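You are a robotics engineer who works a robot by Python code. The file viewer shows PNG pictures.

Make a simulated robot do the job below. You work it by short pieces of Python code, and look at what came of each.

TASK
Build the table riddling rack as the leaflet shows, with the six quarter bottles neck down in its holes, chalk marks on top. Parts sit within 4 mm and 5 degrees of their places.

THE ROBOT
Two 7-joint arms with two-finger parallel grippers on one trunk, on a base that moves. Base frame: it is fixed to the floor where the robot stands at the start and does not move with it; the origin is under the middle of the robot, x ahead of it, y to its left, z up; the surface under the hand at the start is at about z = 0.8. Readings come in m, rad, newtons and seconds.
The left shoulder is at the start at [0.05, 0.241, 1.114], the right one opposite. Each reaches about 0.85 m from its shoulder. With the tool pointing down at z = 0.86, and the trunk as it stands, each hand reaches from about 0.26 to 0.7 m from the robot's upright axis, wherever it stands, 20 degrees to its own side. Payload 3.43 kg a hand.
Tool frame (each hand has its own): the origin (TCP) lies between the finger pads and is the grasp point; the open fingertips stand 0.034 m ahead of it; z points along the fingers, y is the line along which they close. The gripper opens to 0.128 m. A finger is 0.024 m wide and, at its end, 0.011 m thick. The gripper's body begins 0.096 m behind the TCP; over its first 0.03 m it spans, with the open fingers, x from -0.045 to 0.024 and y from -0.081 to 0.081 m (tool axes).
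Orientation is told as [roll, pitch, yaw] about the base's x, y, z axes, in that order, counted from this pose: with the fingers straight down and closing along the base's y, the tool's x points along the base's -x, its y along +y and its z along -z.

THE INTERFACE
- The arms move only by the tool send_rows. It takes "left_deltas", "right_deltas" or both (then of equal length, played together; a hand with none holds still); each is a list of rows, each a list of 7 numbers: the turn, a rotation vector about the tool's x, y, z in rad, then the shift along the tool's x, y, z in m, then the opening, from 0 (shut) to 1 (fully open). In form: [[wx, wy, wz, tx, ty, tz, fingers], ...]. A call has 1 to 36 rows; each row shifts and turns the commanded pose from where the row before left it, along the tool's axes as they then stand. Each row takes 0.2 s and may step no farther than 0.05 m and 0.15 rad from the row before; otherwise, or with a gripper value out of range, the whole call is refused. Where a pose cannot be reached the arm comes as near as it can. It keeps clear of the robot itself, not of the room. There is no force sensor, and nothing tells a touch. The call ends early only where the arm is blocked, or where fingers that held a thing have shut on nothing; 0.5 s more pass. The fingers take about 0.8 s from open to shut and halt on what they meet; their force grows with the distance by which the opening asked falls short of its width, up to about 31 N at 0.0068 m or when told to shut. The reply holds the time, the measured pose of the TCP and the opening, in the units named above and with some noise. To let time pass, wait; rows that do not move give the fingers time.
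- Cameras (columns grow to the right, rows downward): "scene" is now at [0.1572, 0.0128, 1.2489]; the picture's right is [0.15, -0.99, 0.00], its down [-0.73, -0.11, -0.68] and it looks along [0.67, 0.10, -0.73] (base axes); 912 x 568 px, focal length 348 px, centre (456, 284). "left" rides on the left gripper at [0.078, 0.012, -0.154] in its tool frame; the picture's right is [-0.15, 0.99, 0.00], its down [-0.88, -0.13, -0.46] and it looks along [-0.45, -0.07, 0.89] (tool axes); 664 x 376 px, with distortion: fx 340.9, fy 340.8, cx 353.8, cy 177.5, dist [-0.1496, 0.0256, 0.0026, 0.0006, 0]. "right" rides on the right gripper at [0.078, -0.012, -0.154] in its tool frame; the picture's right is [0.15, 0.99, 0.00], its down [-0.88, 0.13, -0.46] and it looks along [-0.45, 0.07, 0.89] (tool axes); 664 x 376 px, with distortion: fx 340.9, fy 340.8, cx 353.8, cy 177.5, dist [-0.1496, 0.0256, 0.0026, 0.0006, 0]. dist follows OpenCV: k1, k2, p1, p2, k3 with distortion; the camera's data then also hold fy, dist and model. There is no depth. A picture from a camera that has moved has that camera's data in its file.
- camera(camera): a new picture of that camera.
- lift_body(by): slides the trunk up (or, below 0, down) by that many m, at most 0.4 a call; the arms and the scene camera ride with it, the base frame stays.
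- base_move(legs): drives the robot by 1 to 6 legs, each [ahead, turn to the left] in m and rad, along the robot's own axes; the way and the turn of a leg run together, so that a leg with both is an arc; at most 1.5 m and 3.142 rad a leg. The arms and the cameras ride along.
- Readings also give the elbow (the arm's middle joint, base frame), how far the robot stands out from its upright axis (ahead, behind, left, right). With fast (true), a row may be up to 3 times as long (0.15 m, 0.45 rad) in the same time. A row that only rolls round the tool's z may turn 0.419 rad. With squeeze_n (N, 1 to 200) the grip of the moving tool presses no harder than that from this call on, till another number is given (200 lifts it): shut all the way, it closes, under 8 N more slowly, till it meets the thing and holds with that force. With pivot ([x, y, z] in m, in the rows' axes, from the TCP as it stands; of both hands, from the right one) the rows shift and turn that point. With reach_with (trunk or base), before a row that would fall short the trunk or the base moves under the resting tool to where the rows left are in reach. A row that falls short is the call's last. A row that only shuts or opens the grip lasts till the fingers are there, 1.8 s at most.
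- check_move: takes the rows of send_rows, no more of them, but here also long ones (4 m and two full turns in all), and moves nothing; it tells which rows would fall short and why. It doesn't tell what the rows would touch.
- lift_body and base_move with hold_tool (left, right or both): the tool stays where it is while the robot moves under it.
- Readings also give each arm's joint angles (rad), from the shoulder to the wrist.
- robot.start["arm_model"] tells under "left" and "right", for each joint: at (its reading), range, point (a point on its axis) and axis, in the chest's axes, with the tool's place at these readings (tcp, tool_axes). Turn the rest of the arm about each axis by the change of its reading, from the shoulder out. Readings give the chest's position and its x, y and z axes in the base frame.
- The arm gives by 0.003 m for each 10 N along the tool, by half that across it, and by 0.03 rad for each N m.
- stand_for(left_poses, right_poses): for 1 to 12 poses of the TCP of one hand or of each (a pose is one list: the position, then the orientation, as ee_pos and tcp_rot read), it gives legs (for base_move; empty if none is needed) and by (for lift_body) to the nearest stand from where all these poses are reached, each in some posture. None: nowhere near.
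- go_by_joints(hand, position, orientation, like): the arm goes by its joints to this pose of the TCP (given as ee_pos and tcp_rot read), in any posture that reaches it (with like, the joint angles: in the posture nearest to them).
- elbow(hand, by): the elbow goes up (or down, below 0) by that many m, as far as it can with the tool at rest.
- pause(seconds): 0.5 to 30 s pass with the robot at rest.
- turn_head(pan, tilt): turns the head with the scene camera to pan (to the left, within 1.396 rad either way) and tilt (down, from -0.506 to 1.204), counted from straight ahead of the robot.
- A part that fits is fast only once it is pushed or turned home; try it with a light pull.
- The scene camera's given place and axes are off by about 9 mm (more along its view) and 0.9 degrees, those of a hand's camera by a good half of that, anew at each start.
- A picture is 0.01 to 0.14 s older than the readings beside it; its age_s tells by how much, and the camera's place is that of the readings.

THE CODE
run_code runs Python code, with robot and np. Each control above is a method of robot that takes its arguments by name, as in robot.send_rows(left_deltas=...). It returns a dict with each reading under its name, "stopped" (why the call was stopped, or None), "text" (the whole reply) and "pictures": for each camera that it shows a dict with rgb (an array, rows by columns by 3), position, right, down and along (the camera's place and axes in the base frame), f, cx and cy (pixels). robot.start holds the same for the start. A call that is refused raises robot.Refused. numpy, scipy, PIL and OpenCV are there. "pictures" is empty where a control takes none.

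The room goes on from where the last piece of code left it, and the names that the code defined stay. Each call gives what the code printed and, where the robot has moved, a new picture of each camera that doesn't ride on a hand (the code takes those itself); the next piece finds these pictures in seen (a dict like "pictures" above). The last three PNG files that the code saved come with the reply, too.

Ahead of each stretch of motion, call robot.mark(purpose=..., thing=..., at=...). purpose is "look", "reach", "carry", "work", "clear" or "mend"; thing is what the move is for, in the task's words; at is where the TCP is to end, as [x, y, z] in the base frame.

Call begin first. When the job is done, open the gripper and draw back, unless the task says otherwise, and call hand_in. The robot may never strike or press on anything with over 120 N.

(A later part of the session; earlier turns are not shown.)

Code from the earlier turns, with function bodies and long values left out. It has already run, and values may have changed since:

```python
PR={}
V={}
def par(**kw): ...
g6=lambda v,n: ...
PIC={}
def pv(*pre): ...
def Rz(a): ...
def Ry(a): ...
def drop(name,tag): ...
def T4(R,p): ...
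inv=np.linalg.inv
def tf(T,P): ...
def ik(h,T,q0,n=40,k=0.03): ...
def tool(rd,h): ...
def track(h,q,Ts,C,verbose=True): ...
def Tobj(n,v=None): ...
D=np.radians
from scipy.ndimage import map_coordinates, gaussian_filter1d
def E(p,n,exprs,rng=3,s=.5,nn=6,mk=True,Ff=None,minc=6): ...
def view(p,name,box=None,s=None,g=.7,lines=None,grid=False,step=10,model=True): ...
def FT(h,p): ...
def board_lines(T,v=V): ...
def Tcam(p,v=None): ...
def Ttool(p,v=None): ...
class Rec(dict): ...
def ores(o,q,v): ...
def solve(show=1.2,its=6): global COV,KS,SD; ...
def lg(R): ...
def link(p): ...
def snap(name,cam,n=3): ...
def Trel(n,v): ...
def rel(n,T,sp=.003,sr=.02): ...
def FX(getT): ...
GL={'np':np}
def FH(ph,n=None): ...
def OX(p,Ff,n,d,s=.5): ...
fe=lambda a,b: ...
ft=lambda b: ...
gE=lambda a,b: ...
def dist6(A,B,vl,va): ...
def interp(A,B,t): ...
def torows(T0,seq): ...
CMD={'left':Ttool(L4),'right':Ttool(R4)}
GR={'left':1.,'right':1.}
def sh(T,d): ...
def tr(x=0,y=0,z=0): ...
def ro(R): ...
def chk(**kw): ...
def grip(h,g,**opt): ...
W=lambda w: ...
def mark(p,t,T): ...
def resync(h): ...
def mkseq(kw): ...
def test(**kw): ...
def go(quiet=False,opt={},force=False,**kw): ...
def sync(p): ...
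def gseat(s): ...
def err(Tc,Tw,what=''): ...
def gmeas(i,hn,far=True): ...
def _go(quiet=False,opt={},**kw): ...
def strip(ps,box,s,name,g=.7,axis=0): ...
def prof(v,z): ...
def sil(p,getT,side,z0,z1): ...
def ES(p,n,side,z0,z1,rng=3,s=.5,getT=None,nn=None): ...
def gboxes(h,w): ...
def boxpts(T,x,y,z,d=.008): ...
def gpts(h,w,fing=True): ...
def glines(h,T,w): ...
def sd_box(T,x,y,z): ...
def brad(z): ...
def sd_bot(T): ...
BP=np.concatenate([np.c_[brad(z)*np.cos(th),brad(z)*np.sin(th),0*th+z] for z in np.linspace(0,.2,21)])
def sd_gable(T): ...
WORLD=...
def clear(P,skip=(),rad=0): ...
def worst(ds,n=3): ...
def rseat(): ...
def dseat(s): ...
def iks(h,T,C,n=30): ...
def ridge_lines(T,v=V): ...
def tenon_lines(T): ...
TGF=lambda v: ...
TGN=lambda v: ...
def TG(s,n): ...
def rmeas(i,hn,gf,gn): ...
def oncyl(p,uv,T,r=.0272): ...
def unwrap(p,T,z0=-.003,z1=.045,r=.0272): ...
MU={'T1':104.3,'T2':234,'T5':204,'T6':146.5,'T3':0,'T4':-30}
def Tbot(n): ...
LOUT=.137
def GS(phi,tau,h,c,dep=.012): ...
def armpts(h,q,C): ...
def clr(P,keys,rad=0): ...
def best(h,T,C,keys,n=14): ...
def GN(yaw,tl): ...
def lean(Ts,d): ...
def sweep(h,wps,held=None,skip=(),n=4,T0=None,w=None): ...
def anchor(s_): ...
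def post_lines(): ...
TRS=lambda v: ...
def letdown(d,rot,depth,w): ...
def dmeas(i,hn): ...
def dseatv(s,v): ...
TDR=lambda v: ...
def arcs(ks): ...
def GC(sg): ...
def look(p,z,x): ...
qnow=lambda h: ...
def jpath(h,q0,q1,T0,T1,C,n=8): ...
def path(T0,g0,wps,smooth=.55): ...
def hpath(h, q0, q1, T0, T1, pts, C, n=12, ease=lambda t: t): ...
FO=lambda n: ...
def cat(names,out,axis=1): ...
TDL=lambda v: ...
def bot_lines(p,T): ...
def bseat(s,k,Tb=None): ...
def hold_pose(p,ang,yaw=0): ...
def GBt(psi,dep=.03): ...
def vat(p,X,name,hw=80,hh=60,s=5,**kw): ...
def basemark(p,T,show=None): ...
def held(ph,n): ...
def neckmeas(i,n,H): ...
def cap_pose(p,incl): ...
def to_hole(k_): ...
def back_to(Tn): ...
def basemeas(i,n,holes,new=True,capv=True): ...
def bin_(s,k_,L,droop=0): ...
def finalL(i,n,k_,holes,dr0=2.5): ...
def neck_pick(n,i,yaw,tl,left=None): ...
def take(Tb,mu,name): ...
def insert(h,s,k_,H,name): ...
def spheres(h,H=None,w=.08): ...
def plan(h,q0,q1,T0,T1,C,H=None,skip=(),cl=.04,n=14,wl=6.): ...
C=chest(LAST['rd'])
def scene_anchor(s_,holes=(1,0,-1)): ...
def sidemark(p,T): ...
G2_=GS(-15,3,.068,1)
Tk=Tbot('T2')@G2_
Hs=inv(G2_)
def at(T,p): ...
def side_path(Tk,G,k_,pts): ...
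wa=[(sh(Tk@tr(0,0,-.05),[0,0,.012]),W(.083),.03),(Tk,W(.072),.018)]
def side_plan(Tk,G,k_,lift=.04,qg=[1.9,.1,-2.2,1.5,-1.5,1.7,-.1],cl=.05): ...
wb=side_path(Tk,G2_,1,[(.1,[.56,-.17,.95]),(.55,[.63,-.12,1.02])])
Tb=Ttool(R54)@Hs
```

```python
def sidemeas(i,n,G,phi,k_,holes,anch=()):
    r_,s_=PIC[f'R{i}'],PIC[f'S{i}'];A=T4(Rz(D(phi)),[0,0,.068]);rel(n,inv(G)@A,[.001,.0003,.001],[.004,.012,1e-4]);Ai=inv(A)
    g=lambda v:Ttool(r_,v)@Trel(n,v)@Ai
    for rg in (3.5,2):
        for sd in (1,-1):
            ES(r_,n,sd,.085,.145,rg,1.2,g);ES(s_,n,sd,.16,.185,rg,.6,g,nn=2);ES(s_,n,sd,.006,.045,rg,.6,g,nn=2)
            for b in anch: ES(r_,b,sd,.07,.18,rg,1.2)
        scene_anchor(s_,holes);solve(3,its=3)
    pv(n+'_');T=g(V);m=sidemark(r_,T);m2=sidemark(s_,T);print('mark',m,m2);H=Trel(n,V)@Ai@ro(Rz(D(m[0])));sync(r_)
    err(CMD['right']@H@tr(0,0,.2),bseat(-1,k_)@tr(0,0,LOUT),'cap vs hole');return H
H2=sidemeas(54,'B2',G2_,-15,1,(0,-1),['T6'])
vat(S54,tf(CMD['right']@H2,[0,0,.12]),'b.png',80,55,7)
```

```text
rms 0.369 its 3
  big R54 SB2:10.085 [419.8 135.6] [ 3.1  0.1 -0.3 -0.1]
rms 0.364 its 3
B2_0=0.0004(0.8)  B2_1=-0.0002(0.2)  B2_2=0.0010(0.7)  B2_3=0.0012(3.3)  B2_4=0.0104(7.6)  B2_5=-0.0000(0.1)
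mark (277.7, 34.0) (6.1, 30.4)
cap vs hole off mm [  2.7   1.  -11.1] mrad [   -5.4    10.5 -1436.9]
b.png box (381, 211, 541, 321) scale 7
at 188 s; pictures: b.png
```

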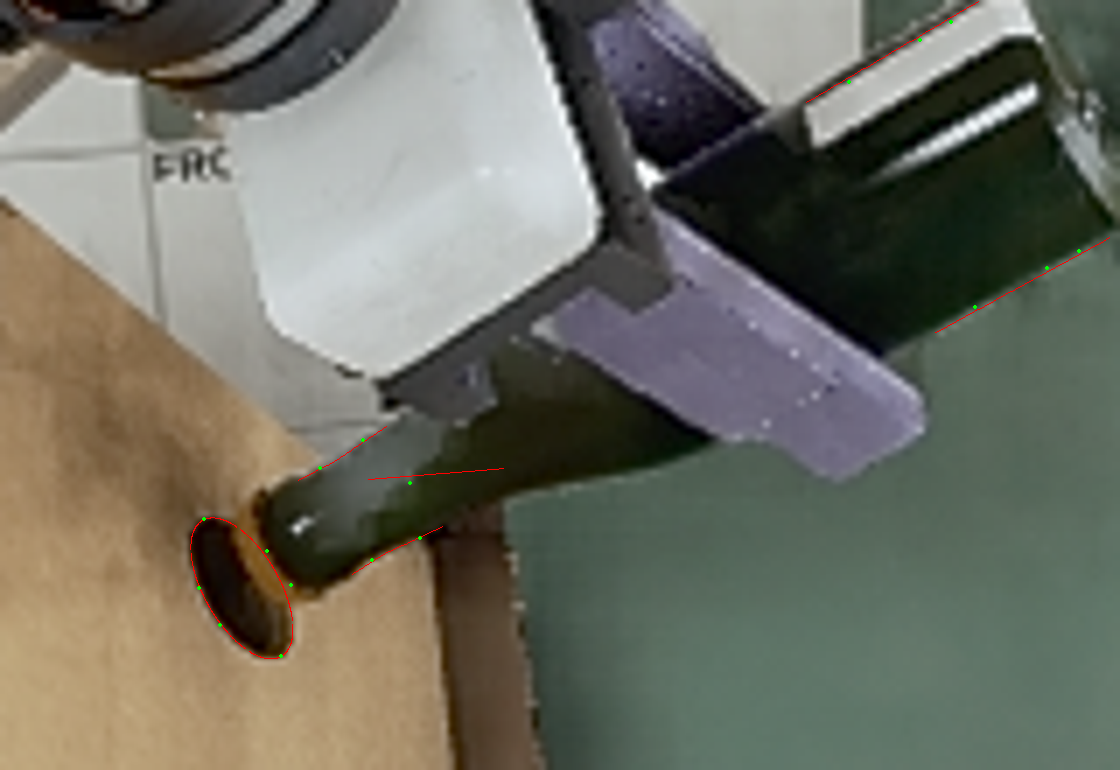

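```python
def sidemark(p,T,c=0):
    r_=unwrap(p,T).astype(float);m=np.roll(r_[36:76].min(2).mean(0),180-int(c));s=gaussian_filter1d(m,8);i=s[155:206].argmax()+155;g=m[i-24:i+25];lo=np.median(np.r_[g[:4],g[-4:]])
    w=np.clip((g-lo)/(g.max()-lo)*2.5-.75,0,1);return round(float(i-180+int(c)+(w*np.arange(-24,25)).sum()/w.sum()),1),round(float(w.sum()),1)
def scene_anchor(s_,holes=(1,0,-1)):
    E(s_,'B',["[(-bl,-bw,0),(-bl,bw,0)]"],2,.6);E(s_,'DRs',arcs(holes)+["[(-dt,.06,0),(-dt,dl,0)]"],2,.5,nn=3,Ff=FX(TDR))
drop('S54','');drop('R54','')
H2=sidemeas(54,'B2',G2_,-15,1,(1,0),['T6']);print(sidemark(R53,Ttool(R53)@H2))
vat(S54,tf(CMD['right']@H2,[0,0,.19]),'b.png',35,25,14,lines=[tf(bseat(-1,1)@tr(0,0,LOUT-.015),GL['cap'](.0133,0)),tf(bseat(-1,1)@tr(0,0,LOUT),GL['cap'](.018,0))])
```

```text
rms 0.368 its 3
rms 0.363 its 3
B2_0=0.0003(0.8)  B2_1=-0.0002(0.2)  B2_2=0.0010(0.7)  B2_3=0.0012(3.3)  B2_4=0.0103(7.6)  B2_5=-0.0000(0.1)
mark (1.1, 26.5) (6.0, 30.2)
cap vs hole off mm [  2.6   1.  -11.1] mrad [ 2.4  9.5 18.5]
(0.2, 27.5)
b.png box (389, 262, 459, 312) scale 14
at 188 s; pictures: b.png
```

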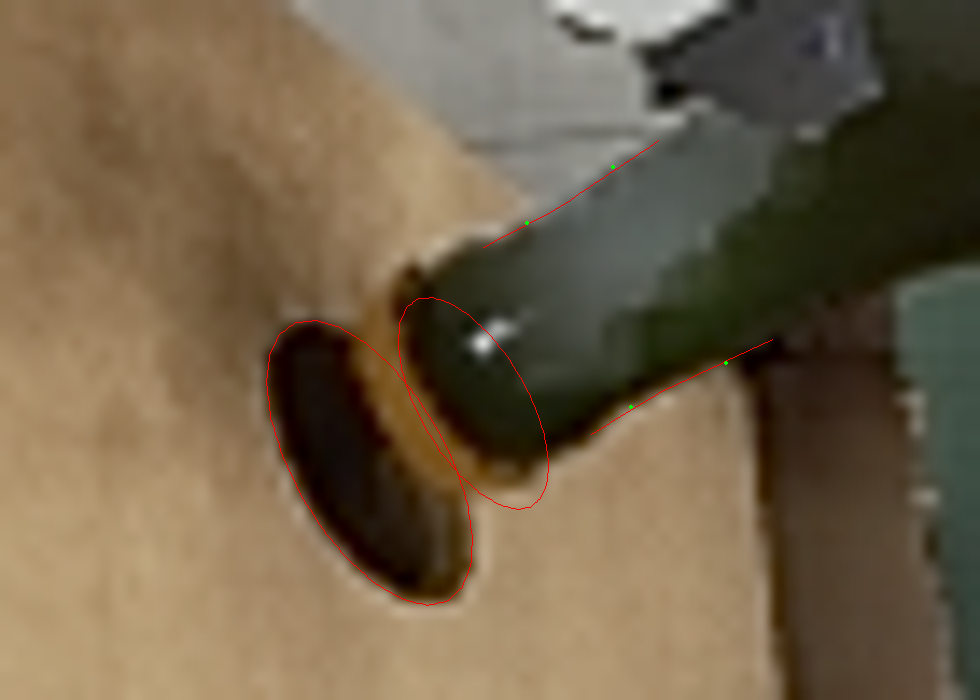

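```python
def insert(h,s,k_,H,name,Lend=.135):
    mark('work',f'slide the {name} bottle neck down into its hole',bin_(s,k_,.137,2.3)@inv(H))
    w=[(bin_(s,k_,L,d)@inv(H),0,v) for L,d,v in [(.204,0,.005),(.185,0,.007),(.147,.3,.012),(.138,1.5,.005),(Lend,2.4,.003)]];sweep(h,w,w=.055)
    r=go(**{h:w})
    d=inv(bin_(s,k_,.137,2.3)@tr(0,0,.141))@tool(r,h)@H@tr(0,0,.141);print('seated at',(d[:3,3]*1e3).round(1),np.degrees(lg(d[:3,:3])).round(1));assert np.abs(d[:3,3]).max()<.004
insert('right',-1,1,H2,'fourth')
snap('R55','right');snap('S55','scene');Tb=bin_(-1,1,.137,2.6)
view(R55,'a.png',(180,0,560,320),s=1.875,lines=bot_lines(R55,Tb)+board_lines(TDR(V)));vat(S55,tf(Tb,[0,0,.08]),'b.png',70,60,5,lines=bot_lines(S55,Tb)+board_lines(TDR(V))[-3:]);cat(['a.png','b.png'],'a.png')
```

```text
hand [('ridge', 18), ('DR', 40), ('railR', 55), ('DL', 56)]
right 13 rows [0.6121, 0.0639, 0.9602] w 0.054 err mm [ 0.1 -2.8  0.1] mrad [-7.  0. -3.] q [ 1.8   0.1  -2.08  1.49 -1.58  1.75 -0.07] elb [ 0.51 -0.06  1.27] chest z 1.2028
seated at [-2.   0.4 -0.5] [-0.1 -0.3  0.1]
a.png box (180, 0, 560, 320) scale 1.875
b.png box (374, 218, 514, 338) scale 5
at 190 s; pictures: scene, a.png
```

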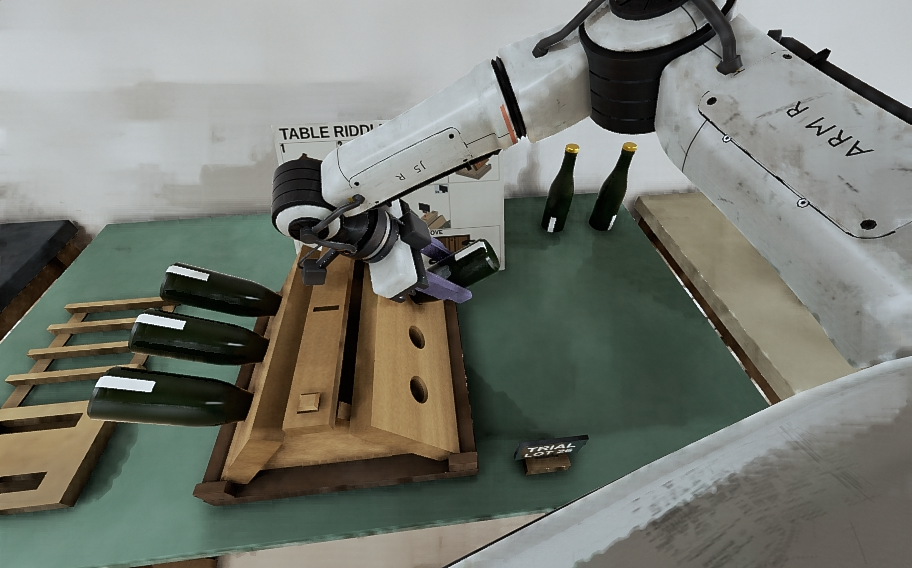

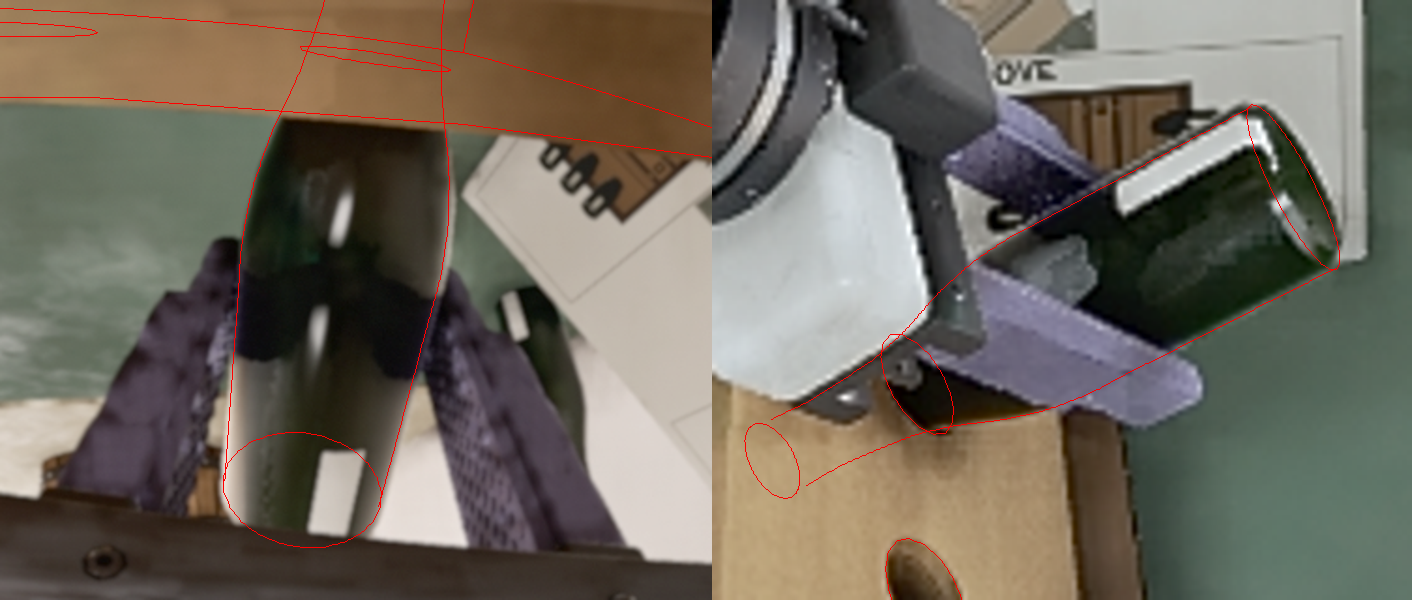

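```python
def out_of(k_):
    b=bin_(-1,k_,.137,2.5);T=CMD['right'];return [(sh(T@tr(0,0,-.03),-.02*b[:3,2]),GR['right'],.015),(sh(T@tr(0,0,-.065),-.05*b[:3,2]),W(.07),.025)]
mark('clear','fourth bottle',out_of(1)[-1][0])
grip('right',W(.068))
def finalR(i,n,k_,holes):
    r_,s_=PIC[f'R{i}'],PIC[f'S{i}'];rel(n,ro(Ry(D(2.5))),[.0005,.0005,.002],[.02,.03,1e-4])
    g=lambda v:bseat(-1,k_,TDR(v))@tr(0,0,.141)@Trel(n,v)@tr(0,0,-.141)
    for rg in (3,2):
        E(r_,'DRs',[f"[(-dt,{-k_*.08+.03},dh),(-dt,{min(.14,-k_*.08+.08)},dh)]",f"[(-dt,{-k_*.08+.005},dh),(-dt,{-k_*.08-.035},dh)]"],rg+2,.8,nn=3,Ff=FX(TDR))
        for sd in (1,-1): ES(r_,n,sd,.08,.11,rg,1.2,g);ES(s_,n,sd,.006,.045,rg,.6,g,nn=2)
        scene_anchor(s_,holes);solve(3,its=3)
    T=g(V);m=sidemark(r_,T);d=inv(bseat(-1,k_)@tr(0,0,.141))@T@ro(Rz(D(m[0])))@tr(0,0,.141)
    print('FINAL',n,'neck mm',(d[:3,3]*1e3).round(1),'deg (side, droop, roll)',np.degrees(lg(d[:3,:3])).round(1),m)
snap('R56','right');snap('S56','scene');finalR(56,'Z2',1,(1,0));WORLD['b2']=sd_bot(bin_(-1,1,.137,2.6));sync(R56)
G5=GS(-15,3,.068,1);MU['T5']=204.5;Tk=Tbot('T5')@G5;wo=out_of(1);pre=sh(Tk@tr(0,0,-.075),[0,0,.02])
wr=wo+[(at(interp(wo[-1][0],pre,.5),[.68,-.2,1.03]),W(.08),.045),(at(interp(wo[-1][0],pre,.9),[.74,-.34,.94]),W(.085),.04),(pre,W(.085),.03)]
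sweep('right',wr);print(test(right=wr))
wb=side_path(Tk,G5,0,[(.08,[.77,-.33,.95]),(.55,[.63,-.15,1.03])])
chk(right=wr+[(Tk,0,0)]+wb+[(bin_(-1,0,.135,2.4)@G5,0,0)])
view(R56,'a.png',(180,0,560,320),s=1.875)
```

```text
right width 0.0679 err mm [-0.8  0.5 -0. ] mrad [ 1. -2.  5.]
rms 0.363 its 3
rms 0.363 its 3
FINAL Z2 neck mm [0.2 0.1 2.2] deg (side, droop, roll) [-0.1  4.3 -1.9] (-1.9, 26.3)
hand [('b2', 1), ('ridge', 21), ('T5', 40), ('DR', 42)]
right hand would fall short: row 19, 20, 21, 22, 23 (row 19: joint 3, 5 at its end (1 is at the shoulder); short by 0.024 m and 0.122 rad; another posture of the arm reaches the last pose; with reach_with the robot looks for a place from which the rows are in reach)
CHECK every row is in reach
a.png box (180, 0, 560, 320) scale 1.875
at 191 s; pictures: scene, a.png
```

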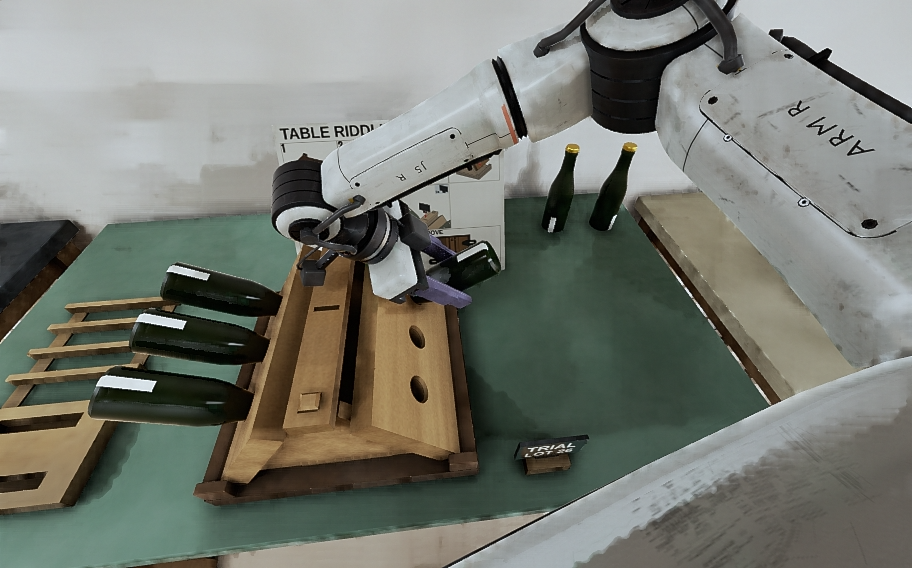

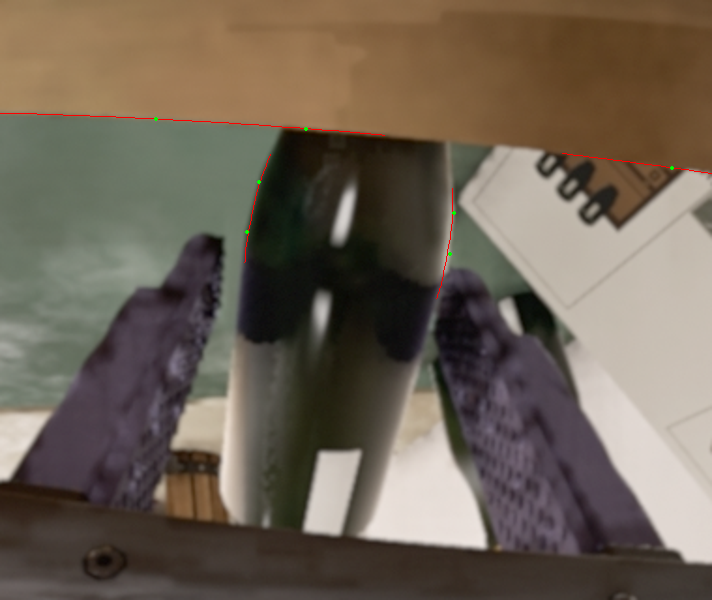

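```python
strip([S44,S51],(325,238,420,315),7,'a.png',axis=1);strip([S55,S56],(430,228,510,305),7,'b.png',axis=1)
q0=qnow('right');w1=wo[-1][0];qa=track('right',q0,[w[0] for w in wo],C,False)[-1][0]
for qg in ([.9,1,-1.4,1.,-1.7,-.6,.1],[-.3,.6,.4,1,-1,.5,-1.5]):
    qb,e=ik('right',inv(C)@pre,qg);print(qb.round(2),e)
    Ts_,qs=plan('right',qa,qb,w1,pre,C,cl=.05)
    wr=wo+[(T,W(.07+.015*min(1,i/5)),.042) for i,T in enumerate(Ts_)]
    sweep('right',wr);print(test(right=wr+[(Tk,W(.07),.03)]));chk(right=wr[::2]+[wr[-1],(Tk,0,0)]+wb+[(bin_(-1,0,.135,2.4)@G5,0,0)])
```

```text
[ 0.65  1.29 -1.45  1.13 -1.73 -0.76  0.2 ] 6.0689303857030264e-05
plan len 0.584 direct 0.488 cost 1.4 mid [[0.67, 0.05, 1.05], [0.72, -0.05, 0.96], [0.72, -0.14, 0.9]]
hand [('b2', 6), ('ridge', 21), ('T5', 24), ('DR', 42)]
every row is in reach
CHECK every row is in reach
[ 0.04  0.61  0.43  1.13 -0.97  0.56 -1.68] 8.814497142179524e-06
plan len 0.548 direct 0.488 cost 1.22 mid [[0.63, 0.02, 1.09], [0.66, -0.1, 1.05], [0.7, -0.24, 0.97]]
hand [('b2', 6), ('ridge', 21), ('T5', 39), ('DR', 42)]
every row is in reach
CHECK right hand would fall short: row 14, 15, 16 (row 14: joint 1, 2 at its end (1 is at the shoulder); short by 0.044 m and 0.244 rad; another posture of the arm reaches the last pose; with reach_with the robot looks for a place from which the rows are in reach)
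at 191 s; pictures: scene, a.png, b.png
```

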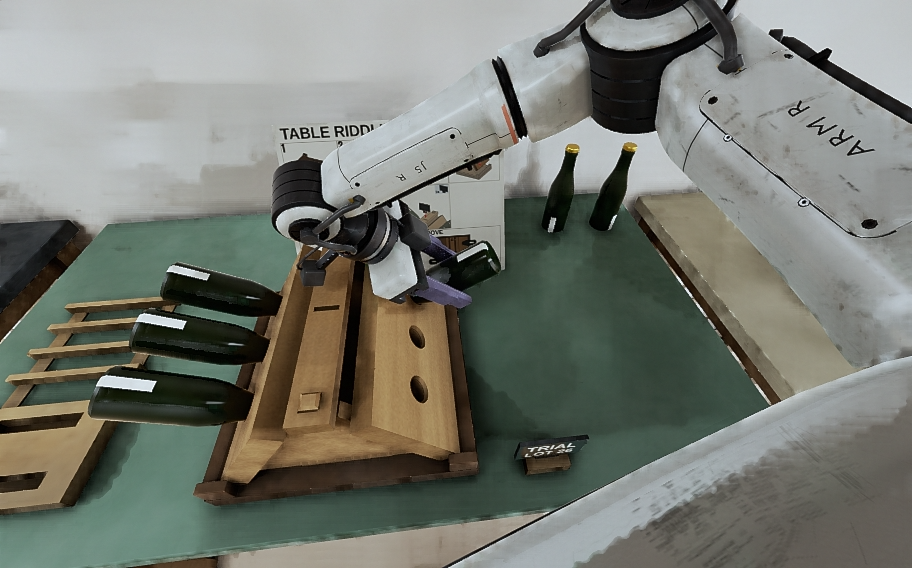

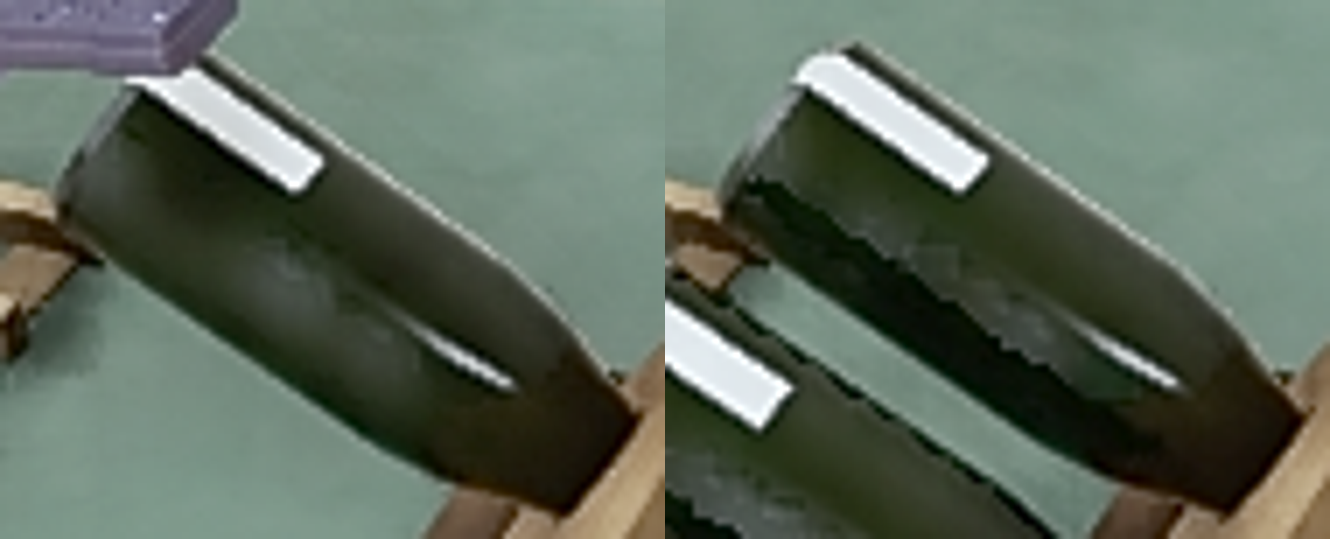

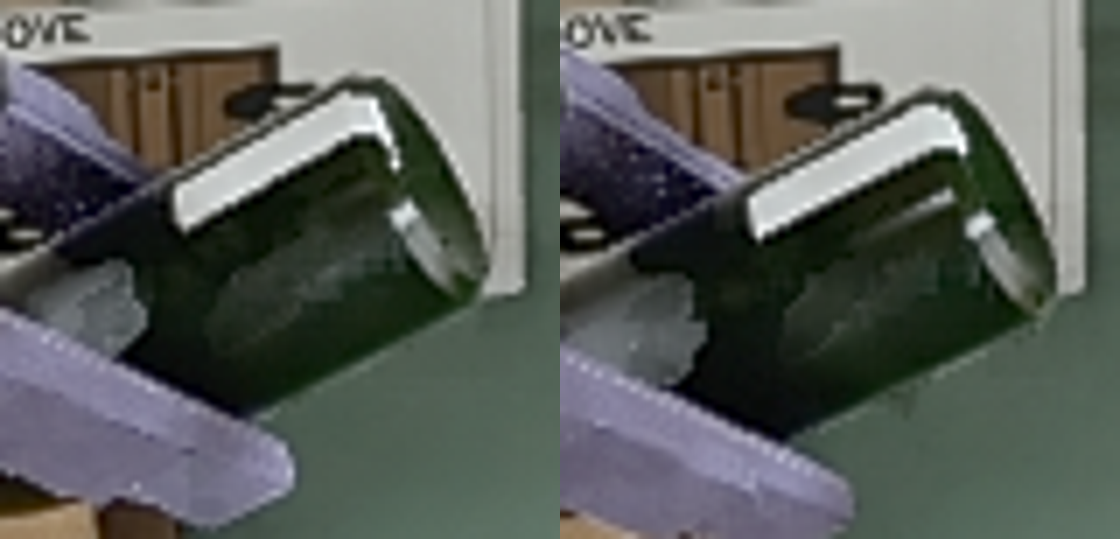

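```python
par(mz=(.04,.003),ma=(.235,.02),mr=(.0274,.0003))
GL['mk']=lambda r,a,z:(r*np.cos(a),r*np.sin(a),z)
def gfin(s,k_,n): return lambda v:bseat(s,k_,(TDL if s>0 else TDR)(v))@tr(0,0,.141)@Trel(n,v)@tr(0,0,-.141)
mE=["cap(mr,mz,-.19,.19)","[mk(mr,ma,.008),mk(mr,ma,.037)]","[mk(mr,-ma,.008),mk(mr,-ma,.037)]"]
for n in ('Z3','Z4','Z1','Z2'): PR[n+'_5']=(0,.05)
V['Z2_5']=-.03;V['Z2_2']=0
def markE(p,n,s,k_,which=(0,1,2),rg=2.5): E(p,n,[mE[i] for i in which],rg,.5,nn=3,Ff=FX(gfin(s,k_,n)),mk=False)
for rg in (4,2):
    for p,n,k_ in [(L42,'Z3',1),(L46,'Z4',0),(L50,'Z1',-1),(L51,'Z1',-1)]: markE(p,n,1,k_,rg=rg)
    E(L51,'DLs',["[(-dt,-.13,dh),(-dt,.1,dh)]","[(-dt,-dl,.04),(-dt,-dl,.14)]"],2,.6,nn=3,Ff=FX(TDL))
    for p in (S52,S56):
        for n,k_ in [('Z3',1),('Z4',0),('Z1',-1)]: markE(p,n,1,k_,(0,1),2)
    markE(R56,'Z2',-1,1,rg=rg+1);markE(S56,'Z2',-1,1,(0,2),2.5)
    E(R54,'B2',mE[:1],3,.5,nn=3,Ff=FX(lambda v:Ttool(R54,v)@Trel('B2',v)@inv(T4(Rz(D(-15)),[0,0,.068]))),mk=False)
    solve(3,its=4)
pv('m'+'z','ma','mr','DRs','DLs')
def rep(*ns):
    for n in ns: print(n,'neck mm',(g6(V,n+'_')[:3]*1e3).round(1),'+-',round(SD[n+'_2']*1e3,1),'deg side,droop,roll',np.degrees(lg(Trel(n,V)[:3,:3])).round(1),'+-',np.degrees([SD[f'{n}_{i}'] for i in (3,4,5)]).round(1))
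rep('Z3','Z4','Z1','Z2')
```

```text
rms 0.361 its 4
rms 0.361 its 4
mz=0.0416(0.4)
ma=0.2164(2.9)
mr=0.0277(0.2)
DRs_0=0.0008(0.4)  DRs_1=-0.0000(0.3)  DRs_2=0.0006(0.5)  DRs_3=0.0004(1.7)  DRs_4=0.0025(2.7)  DRs_5=0.0001(1.3)
DLs_0=-0.0004(0.6)  DLs_1=0.0000(0.4)  DLs_2=-0.0012(0.5)  DLs_3=0.0014(1.6)  DLs_4=-0.0042(5.3)  DLs_5=0.0046(3.7)
Z3 neck mm [ 0.  -0.   0.2] +- 0.8 deg side,droop,roll [-0.2  2.6  0.5] +- [0.4 0.5 0.8]
Z4 neck mm [ 0.1 -0.1 -0.1] +- 0.7 deg side,droop,roll [0.2 2.6 0.7] +- [0.4 0.5 0.8]
Z1 neck mm [ 0.1 -0.2 -0.6] +- 0.7 deg side,droop,roll [0.3 2.4 0.8] +- [0.4 0.5 0.8]
Z2 neck mm [0.2 0.1 0.7] +- 0.6 deg side,droop,roll [-0.8  3.4 -1.5] +- [0.4 0.5 1.1]
at 191 s; pictures: none, as the robot has not moved
```

```python
sync(R56);wo=out_of(1);w1=wo[-1][0];Tk=Tbot('T5')@G5;pre=sh(Tk@tr(0,0,-.10),[0,0,.03])
qb,e=ik('right',inv(C)@pre,[.9,1,-1.4,1.,-1.7,-.6,.1])
Ts_,qs=plan('right',qa,qb,w1,pre,C,cl=.06,wl=10)
wr=wo+[(T,W(.07+.015*min(1,i/5)),.042) for i,T in enumerate(Ts_)]+[(sh(Tk@tr(0,0,-.065),[0,0,.01]),W(.085),.03)]
sweep('right',wr,n=8);t_=chk(right=wr[::2]+[wr[-1],(Tk,0,0)]+wb+[(bin_(-1,0,.135,2.4)@G5,0,0)])
assert 'every row' in t_
mark('reach','fifth bottle, by its body',Tk)
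go(right=wr)
snap('R57','right');snap('S57','scene')
def prepick(i,n,others=()):
    r_,s_=PIC[f'R{i}'],PIC[f'S{i}']
    for b in (n,)+tuple(others):
        for sd in (1,-1): ES(r_,b,sd,.01,.17,3,1.2)
    solve(3,its=3);sync(r_);m=sidemark(r_,Tobj(n),MU[n]);print(n,m);MU[n]=m[0]
prepick(57,'T5',['T6']);view(R57,'a.png',s=1.5)
```

```text
plan len 0.551 direct 0.48 cost 1.87 mid [[0.67, 0.03, 1.07], [0.73, -0.12, 1.02], [0.73, -0.27, 0.94]]
hand [('b2', 6), ('ridge', 21), ('T5', 33), ('table', 37), ('DR', 42), ('table2', 54), ('railR', 57), ('DL', 59)]
CHECK every row is in reach
right 37 rows [0.7804, -0.3684, 0.8848] w 0.0847 err mm [-1.6 -1.6 -0.6] mrad [-1.  2. -5.] q [ 1.05  1.2  -2.07  1.05 -1.5  -0.9   0.22] elb [ 0.37 -0.37  1.13] chest z 1.2045
rms 0.366 its 3
T5 (204.3, 27.4)
a.png box (0, 0, 664, 376) scale 1.5
at 199 s; pictures: scene, a.png
```

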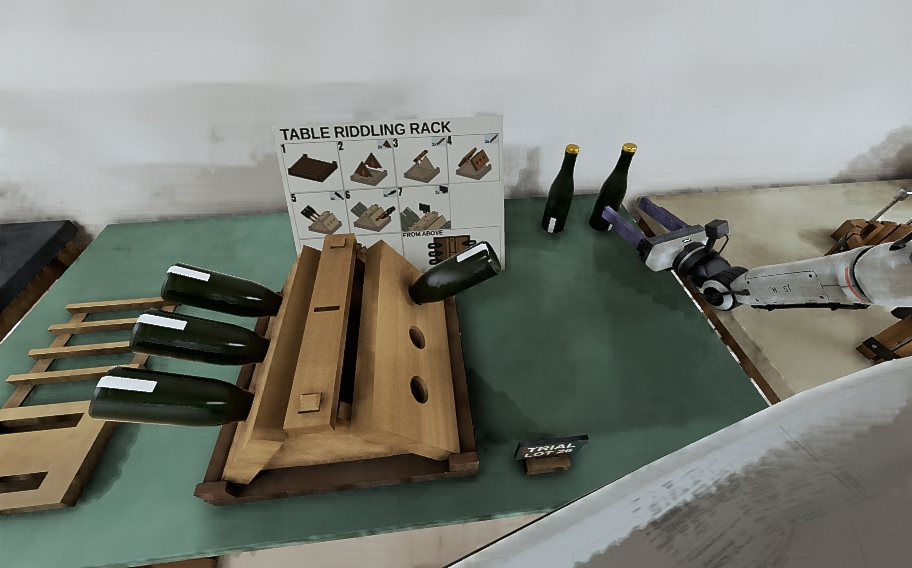

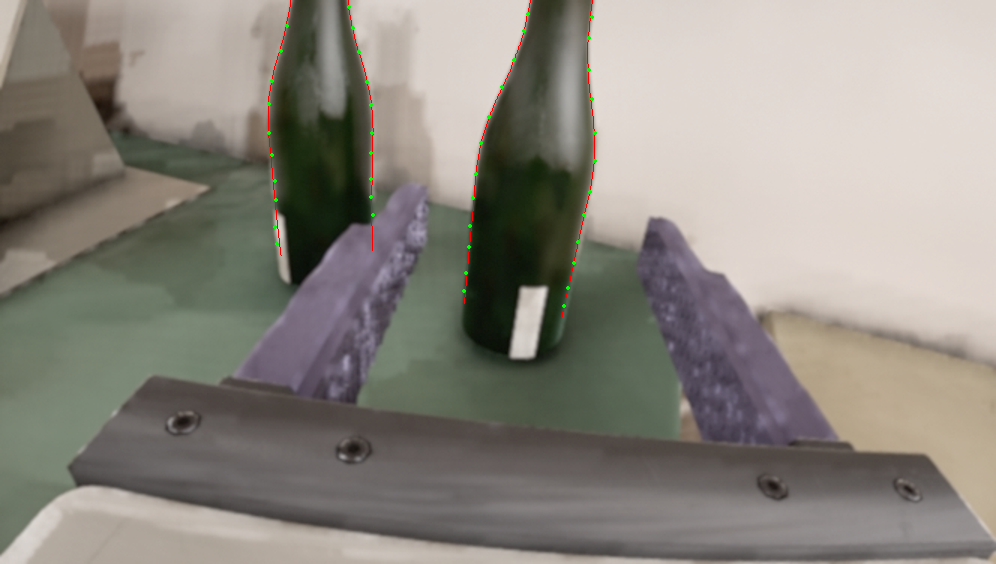

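```python
G5=GS(-15,3,.068,1,.015);Tk=Tbot('T5')@G5
go(right=[(Tk@tr(0,0,-.04),W(.082),.025),(Tk,W(.072),.018)]);grip('right',0);del WORLD['T5']
pre=bin_(-1,0,.212)@G5;pre2=sh(bin_(-1,0,.228)@G5,[-.005,0,.015]);up=sh(Tk,[-.01,0,.035])
qa=track('right',qnow('right'),[up],C,False)[-1][0];qb,e=ik('right',inv(C)@pre2,[1.9,.3,-2.0,1.8,-1.5,1.8,0])
Ts_,qs=plan('right',qa,qb,up,pre2,C,inv(G5),cl=.06,wl=10)
wb=[(up,0,.015)]+[(T,0,.04) for T in Ts_]+[(pre,0,.015)]
sweep('right',wb,tf(inv(G5),BP),w=.055,skip=('table','table2'));print(test(right=wb+[(bin_(-1,0,.135,3)@G5,0,.03)]),len(path(CMD['right'],0,wb)))
print(worst([clear(tf(bin_(-1,0,.137,3)@G5,gpts('right',.064)))]))
wb2=side_path(Tk,G5,0,[(.08,[.77,-.33,.95]),(.55,[.60,-.17,1.03])])
sweep('right',wb2,tf(inv(G5),BP),w=.055,skip=('table','table2'));print(test(right=wb2+[(bin_(-1,0,.135,3)@G5,0,.03)]),len(path(CMD['right'],0,wb2)))
```

```text
right 6 rows [0.8432, -0.3561, 0.8725] w 0.0722 err mm [-0.3  0.7  0.4] mrad [-1.  2.  0.] q [ 1.01  0.96 -2.06  0.67 -1.54 -0.86  0.41] elb [ 0.41 -0.32  1.1 ] chest z 1.2045
right width 0.0537 err mm [-0.5  0.3  0.4] mrad [ 1.  2. -1.]
plan len 0.531 direct 0.492 cost 2.36 mid [[0.77, -0.33, 0.95], [0.72, -0.23, 0.93], [0.6, -0.14, 0.99]]
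hand [('b2', 11), ('T6', 50), ('ridge', 73), ('DR', 76)]
held [('DR', 11), ('b2', 26), ('railR', 49), ('T6', 65)]
every row is in reach 33
[('b2', 7), ('ridge', 25), ('DR', 43)]
hand [('b2', 11), ('T6', 48), ('ridge', 73), ('DR', 76)]
held [('b2', -13), ('DR', 11), ('railR', 49), ('T6', 63)]
right hand would fall short: row 20, 21, 22, 23, 24, 25, 26 (row 20: joint 1, 2 at its end (1 is at the shoulder); short by 0.017 m and 0.087 rad; another posture of the arm reaches the last pose; with reach_with the robot looks for a place from which the rows are in reach) 24
at 202 s; pictures: scene
```

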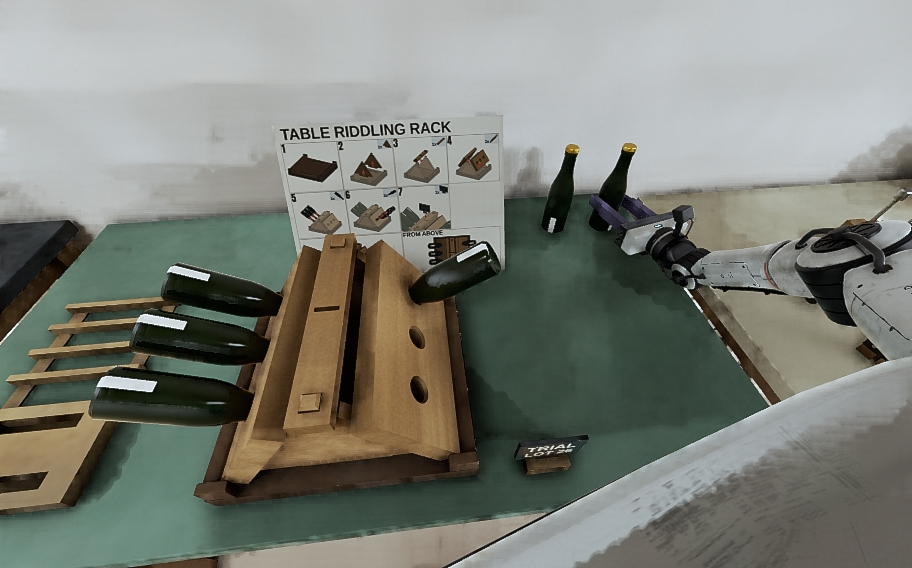

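```python
def perrow(h,wps,H=None,w=.055):
    P=gpts(h,w) if H is None else np.r_[gpts(h,w),tf(H,BP)]
    c=[worst([clear(tf(T,P))],1)[0] for T,g in path(CMD[h],GR[h],wps)];print(' '.join(f'{a}:{b}' for a,b in c));return np.array([b for a,b in c])
c=perrow('right',wb,inv(G5));assert c[3:-6].min()>25
mark('carry','fifth bottle to the middle right hole',bin_(-1,0,.137)@G5)
go(right=wb)
snap('R58','right');snap('S58','scene')
H5=sidemeas(58,'B5',G5,-15,0,(1,),['T6'])
vat(S58,tf(CMD['right']@H5,[0,0,.11]),'b.png',85,60,5,lines=[tf(bseat(-1,0)@tr(0,0,LOUT-.015),GL['cap'](.0133,0)),tf(bseat(-1,0)@tr(0,0,LOUT),GL['cap'](.018,0))]);view(R58,'a.png',(250,0,560,320),s=1.875);cat(['a.png','b.png'],'a.png')
```

```text
table:4 table:16 table:30 table:44 T6:54 T6:62 table:67 table:69 table:69 table:69 table:70 table:72 T6:74 T6:76 table:76 table:76 table:78 b2:79 b2:69 b2:63 b2:62 b2:65 b2:66 b2:61 b2:53 b2:43 b2:34 b2:28 b2:27 b2:25 b2:16 b2:11 b2:11
right 33 rows [0.5279, 0.0163, 1.0085] w 0.0537 err mm [ 0.9  1.3 -0.3] mrad [4. 1. 6.] q [ 2.05  0.2  -2.12  1.92 -1.37  1.72  0.14] elb [ 0.48 -0.1   1.34] chest z 1.2054
rms 0.373 its 3
rms 0.373 its 3
B5_0=-0.0004(0.8)  B5_1=0.0000(0.2)  B5_2=0.0013(0.7)  B5_3=-0.0009(3.2)  B5_4=0.0106(8.9)  B5_5=0.0000(0.1)
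mark (-0.1, 26.6) (6.2, 30.4)
cap vs hole off mm [ 2.3  0.1 -9.4] mrad [ 6.8 15.2 -5. ]
b.png box (389, 247, 559, 367) scale 5
a.png box (250, 0, 560, 320) scale 1.875
at 209 s; pictures: scene, a.png
```

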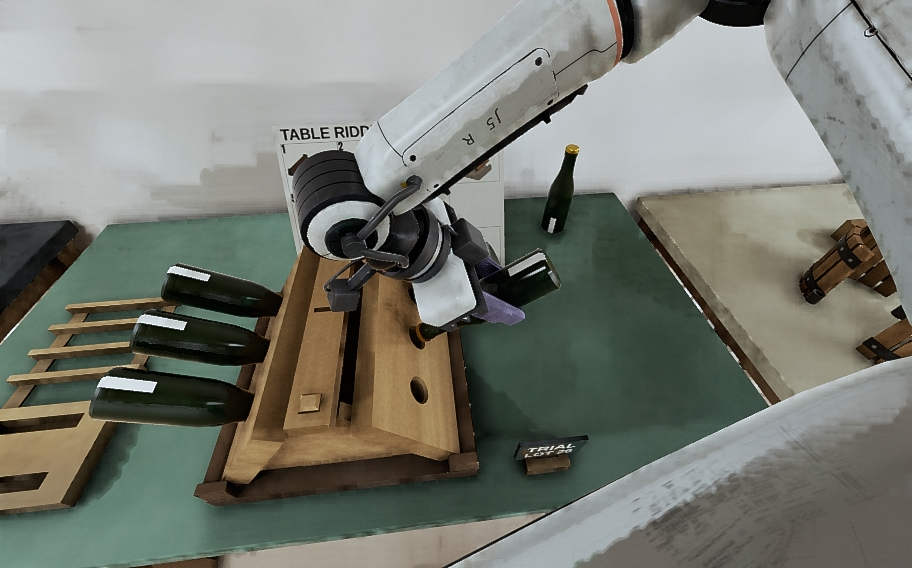

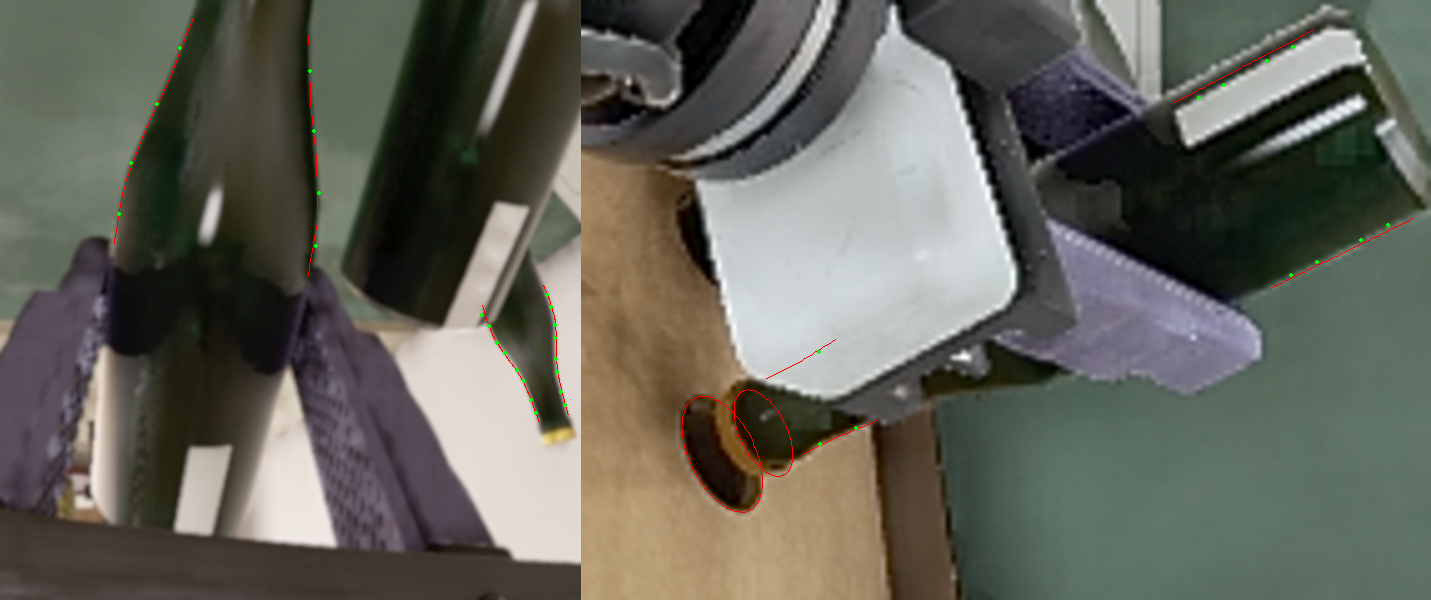

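```python
import inspect
def insert(h,s,k_,H,name,Lend=.135,dr=2.8):
    mark('work',f'slide the {name} bottle neck down into its hole',bin_(s,k_,.137,dr)@inv(H))
    w=[(bin_(s,k_,L,d)@inv(H),0,v) for L,d,v in [(.204,0,.005),(.185,0,.007),(.147,.3,.012),(.138,1.6,.005),(Lend,dr,.003)]];sweep(h,w,w=.055)
    r=go(**{h:w})
    d=inv(bin_(s,k_,.137,dr)@tr(0,0,.141))@tool(r,h)@H@tr(0,0,.141);print('seated at',(d[:3,3]*1e3).round(1),np.degrees(lg(d[:3,:3])).round(1));assert np.abs(d[:3,3]).max()<.004
insert('right',-1,0,H5,'fifth')
snap('S59','scene');snap('R59','right')
view(R59,'a.png',model=False);view(S59,'b.png',model=False)
```

```text
hand [('b2', 10), ('ridge', 23), ('DR', 41), ('gN', 43)]
right 13 rows [0.5311, 0.073, 0.9642] w 0.0536 err mm [-0.4 -1.6  1.3] mrad [-12.  -0.  -6.] q [ 1.91  0.03 -2.12  1.72 -1.39  1.69  0.17] elb [ 0.49 -0.04  1.3 ] chest z 1.2054
seated at [-0.6  0.1 -0.2] [-0.3 -0.7  0.1]
a.png box (0, 0, 664, 376) scale 2.108
b.png box (0, 0, 912, 568) scale 1.535
at 212 s; pictures: scene, a.png, b.png
```

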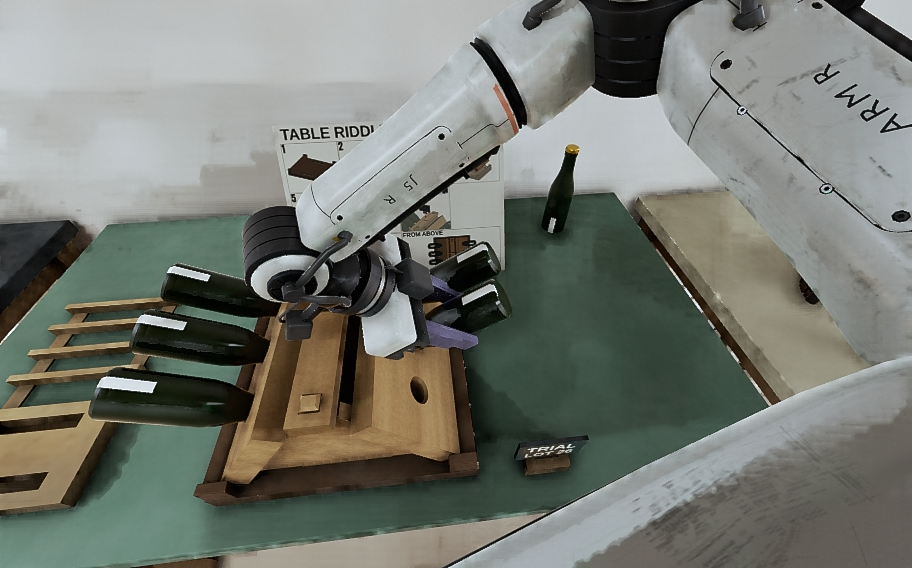

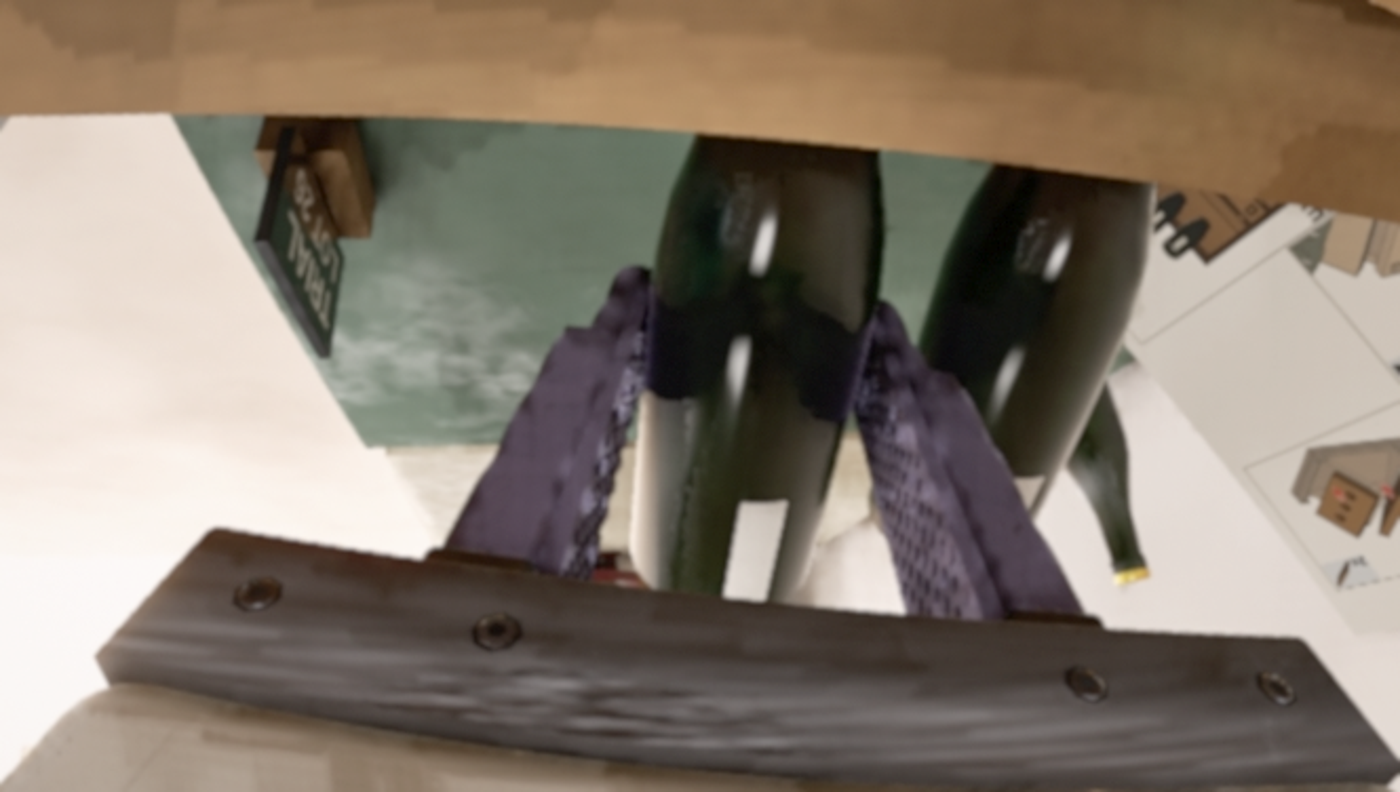

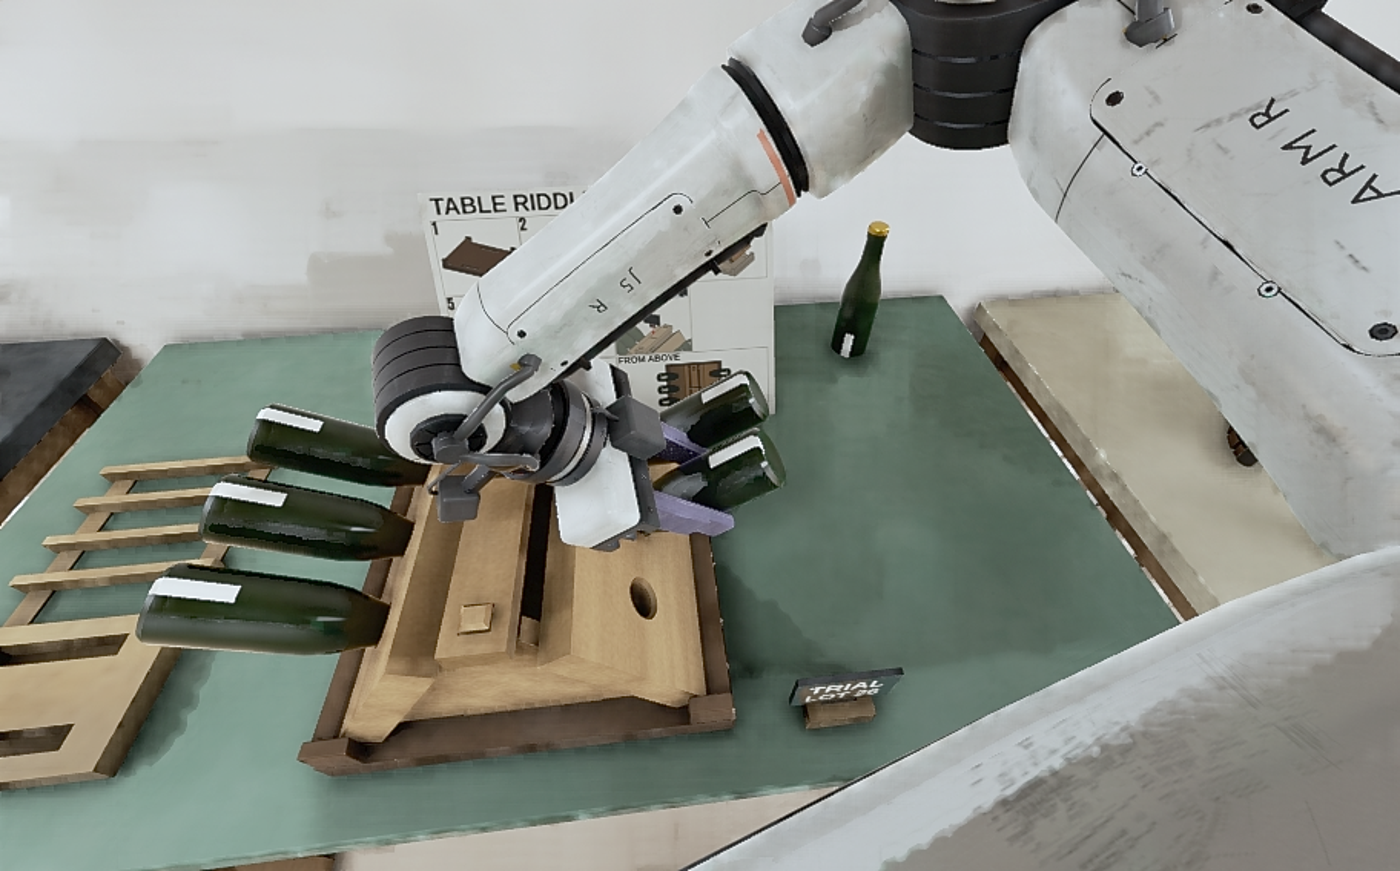

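```python
mark('clear','fifth bottle',out_of(0)[-1][0]);grip('right',W(.064))
snap('S60','scene');snap('R60','right')
finalR(60,'Z5',0,(1,))
WORLD['b5']=sd_bot(bin_(-1,0,.137,3))
markE(S60,'Z5',-1,0);solve(3,its=3);rep('Z2','Z5')
view(R60,'a.png');view(S60,'b.png',(380,210,560,420))
print(WORLD.keys())
```

```text
right width 0.0637 err mm [-1.9  0.5 -0.1] mrad [-4. -2. -5.]
rms 0.376 its 3
  big S60 SZ5:10.006 [482. 286.] [-0.1  3.6]
rms 0.371 its 3
FINAL Z5 neck mm [ 0.  -0.2  0.4] deg (side, droop, roll) [-1.1  2.6 -1.3] (-1.3, 25.6)
rms 0.371 its 3
Z2 neck mm [0.2 0.1 0.5] +- 0.6 deg side,droop,roll [-0.9  3.3 -1.3] +- [0.4 0.5 1.1]
Z5 neck mm [-0.  -0.2  0.3] +- 1.1 deg side,droop,roll [-1.  3.  0.] +- [0.7 0.8 0. ]
a.png box (0, 0, 664, 376) scale 2.108
b.png box (380, 210, 560, 420) scale 5.0
dict_keys(['table', 'table2', 'base', 'railL', 'railR', 'gF', 'gN', 'leaf', 'sign', 'holder', 'T6', 'ridge', 'DR', 'DL', 'b3', 'b4', 'b1', 'b2', 'b5'])
at 213 s; pictures: scene, a.png, b.png
```

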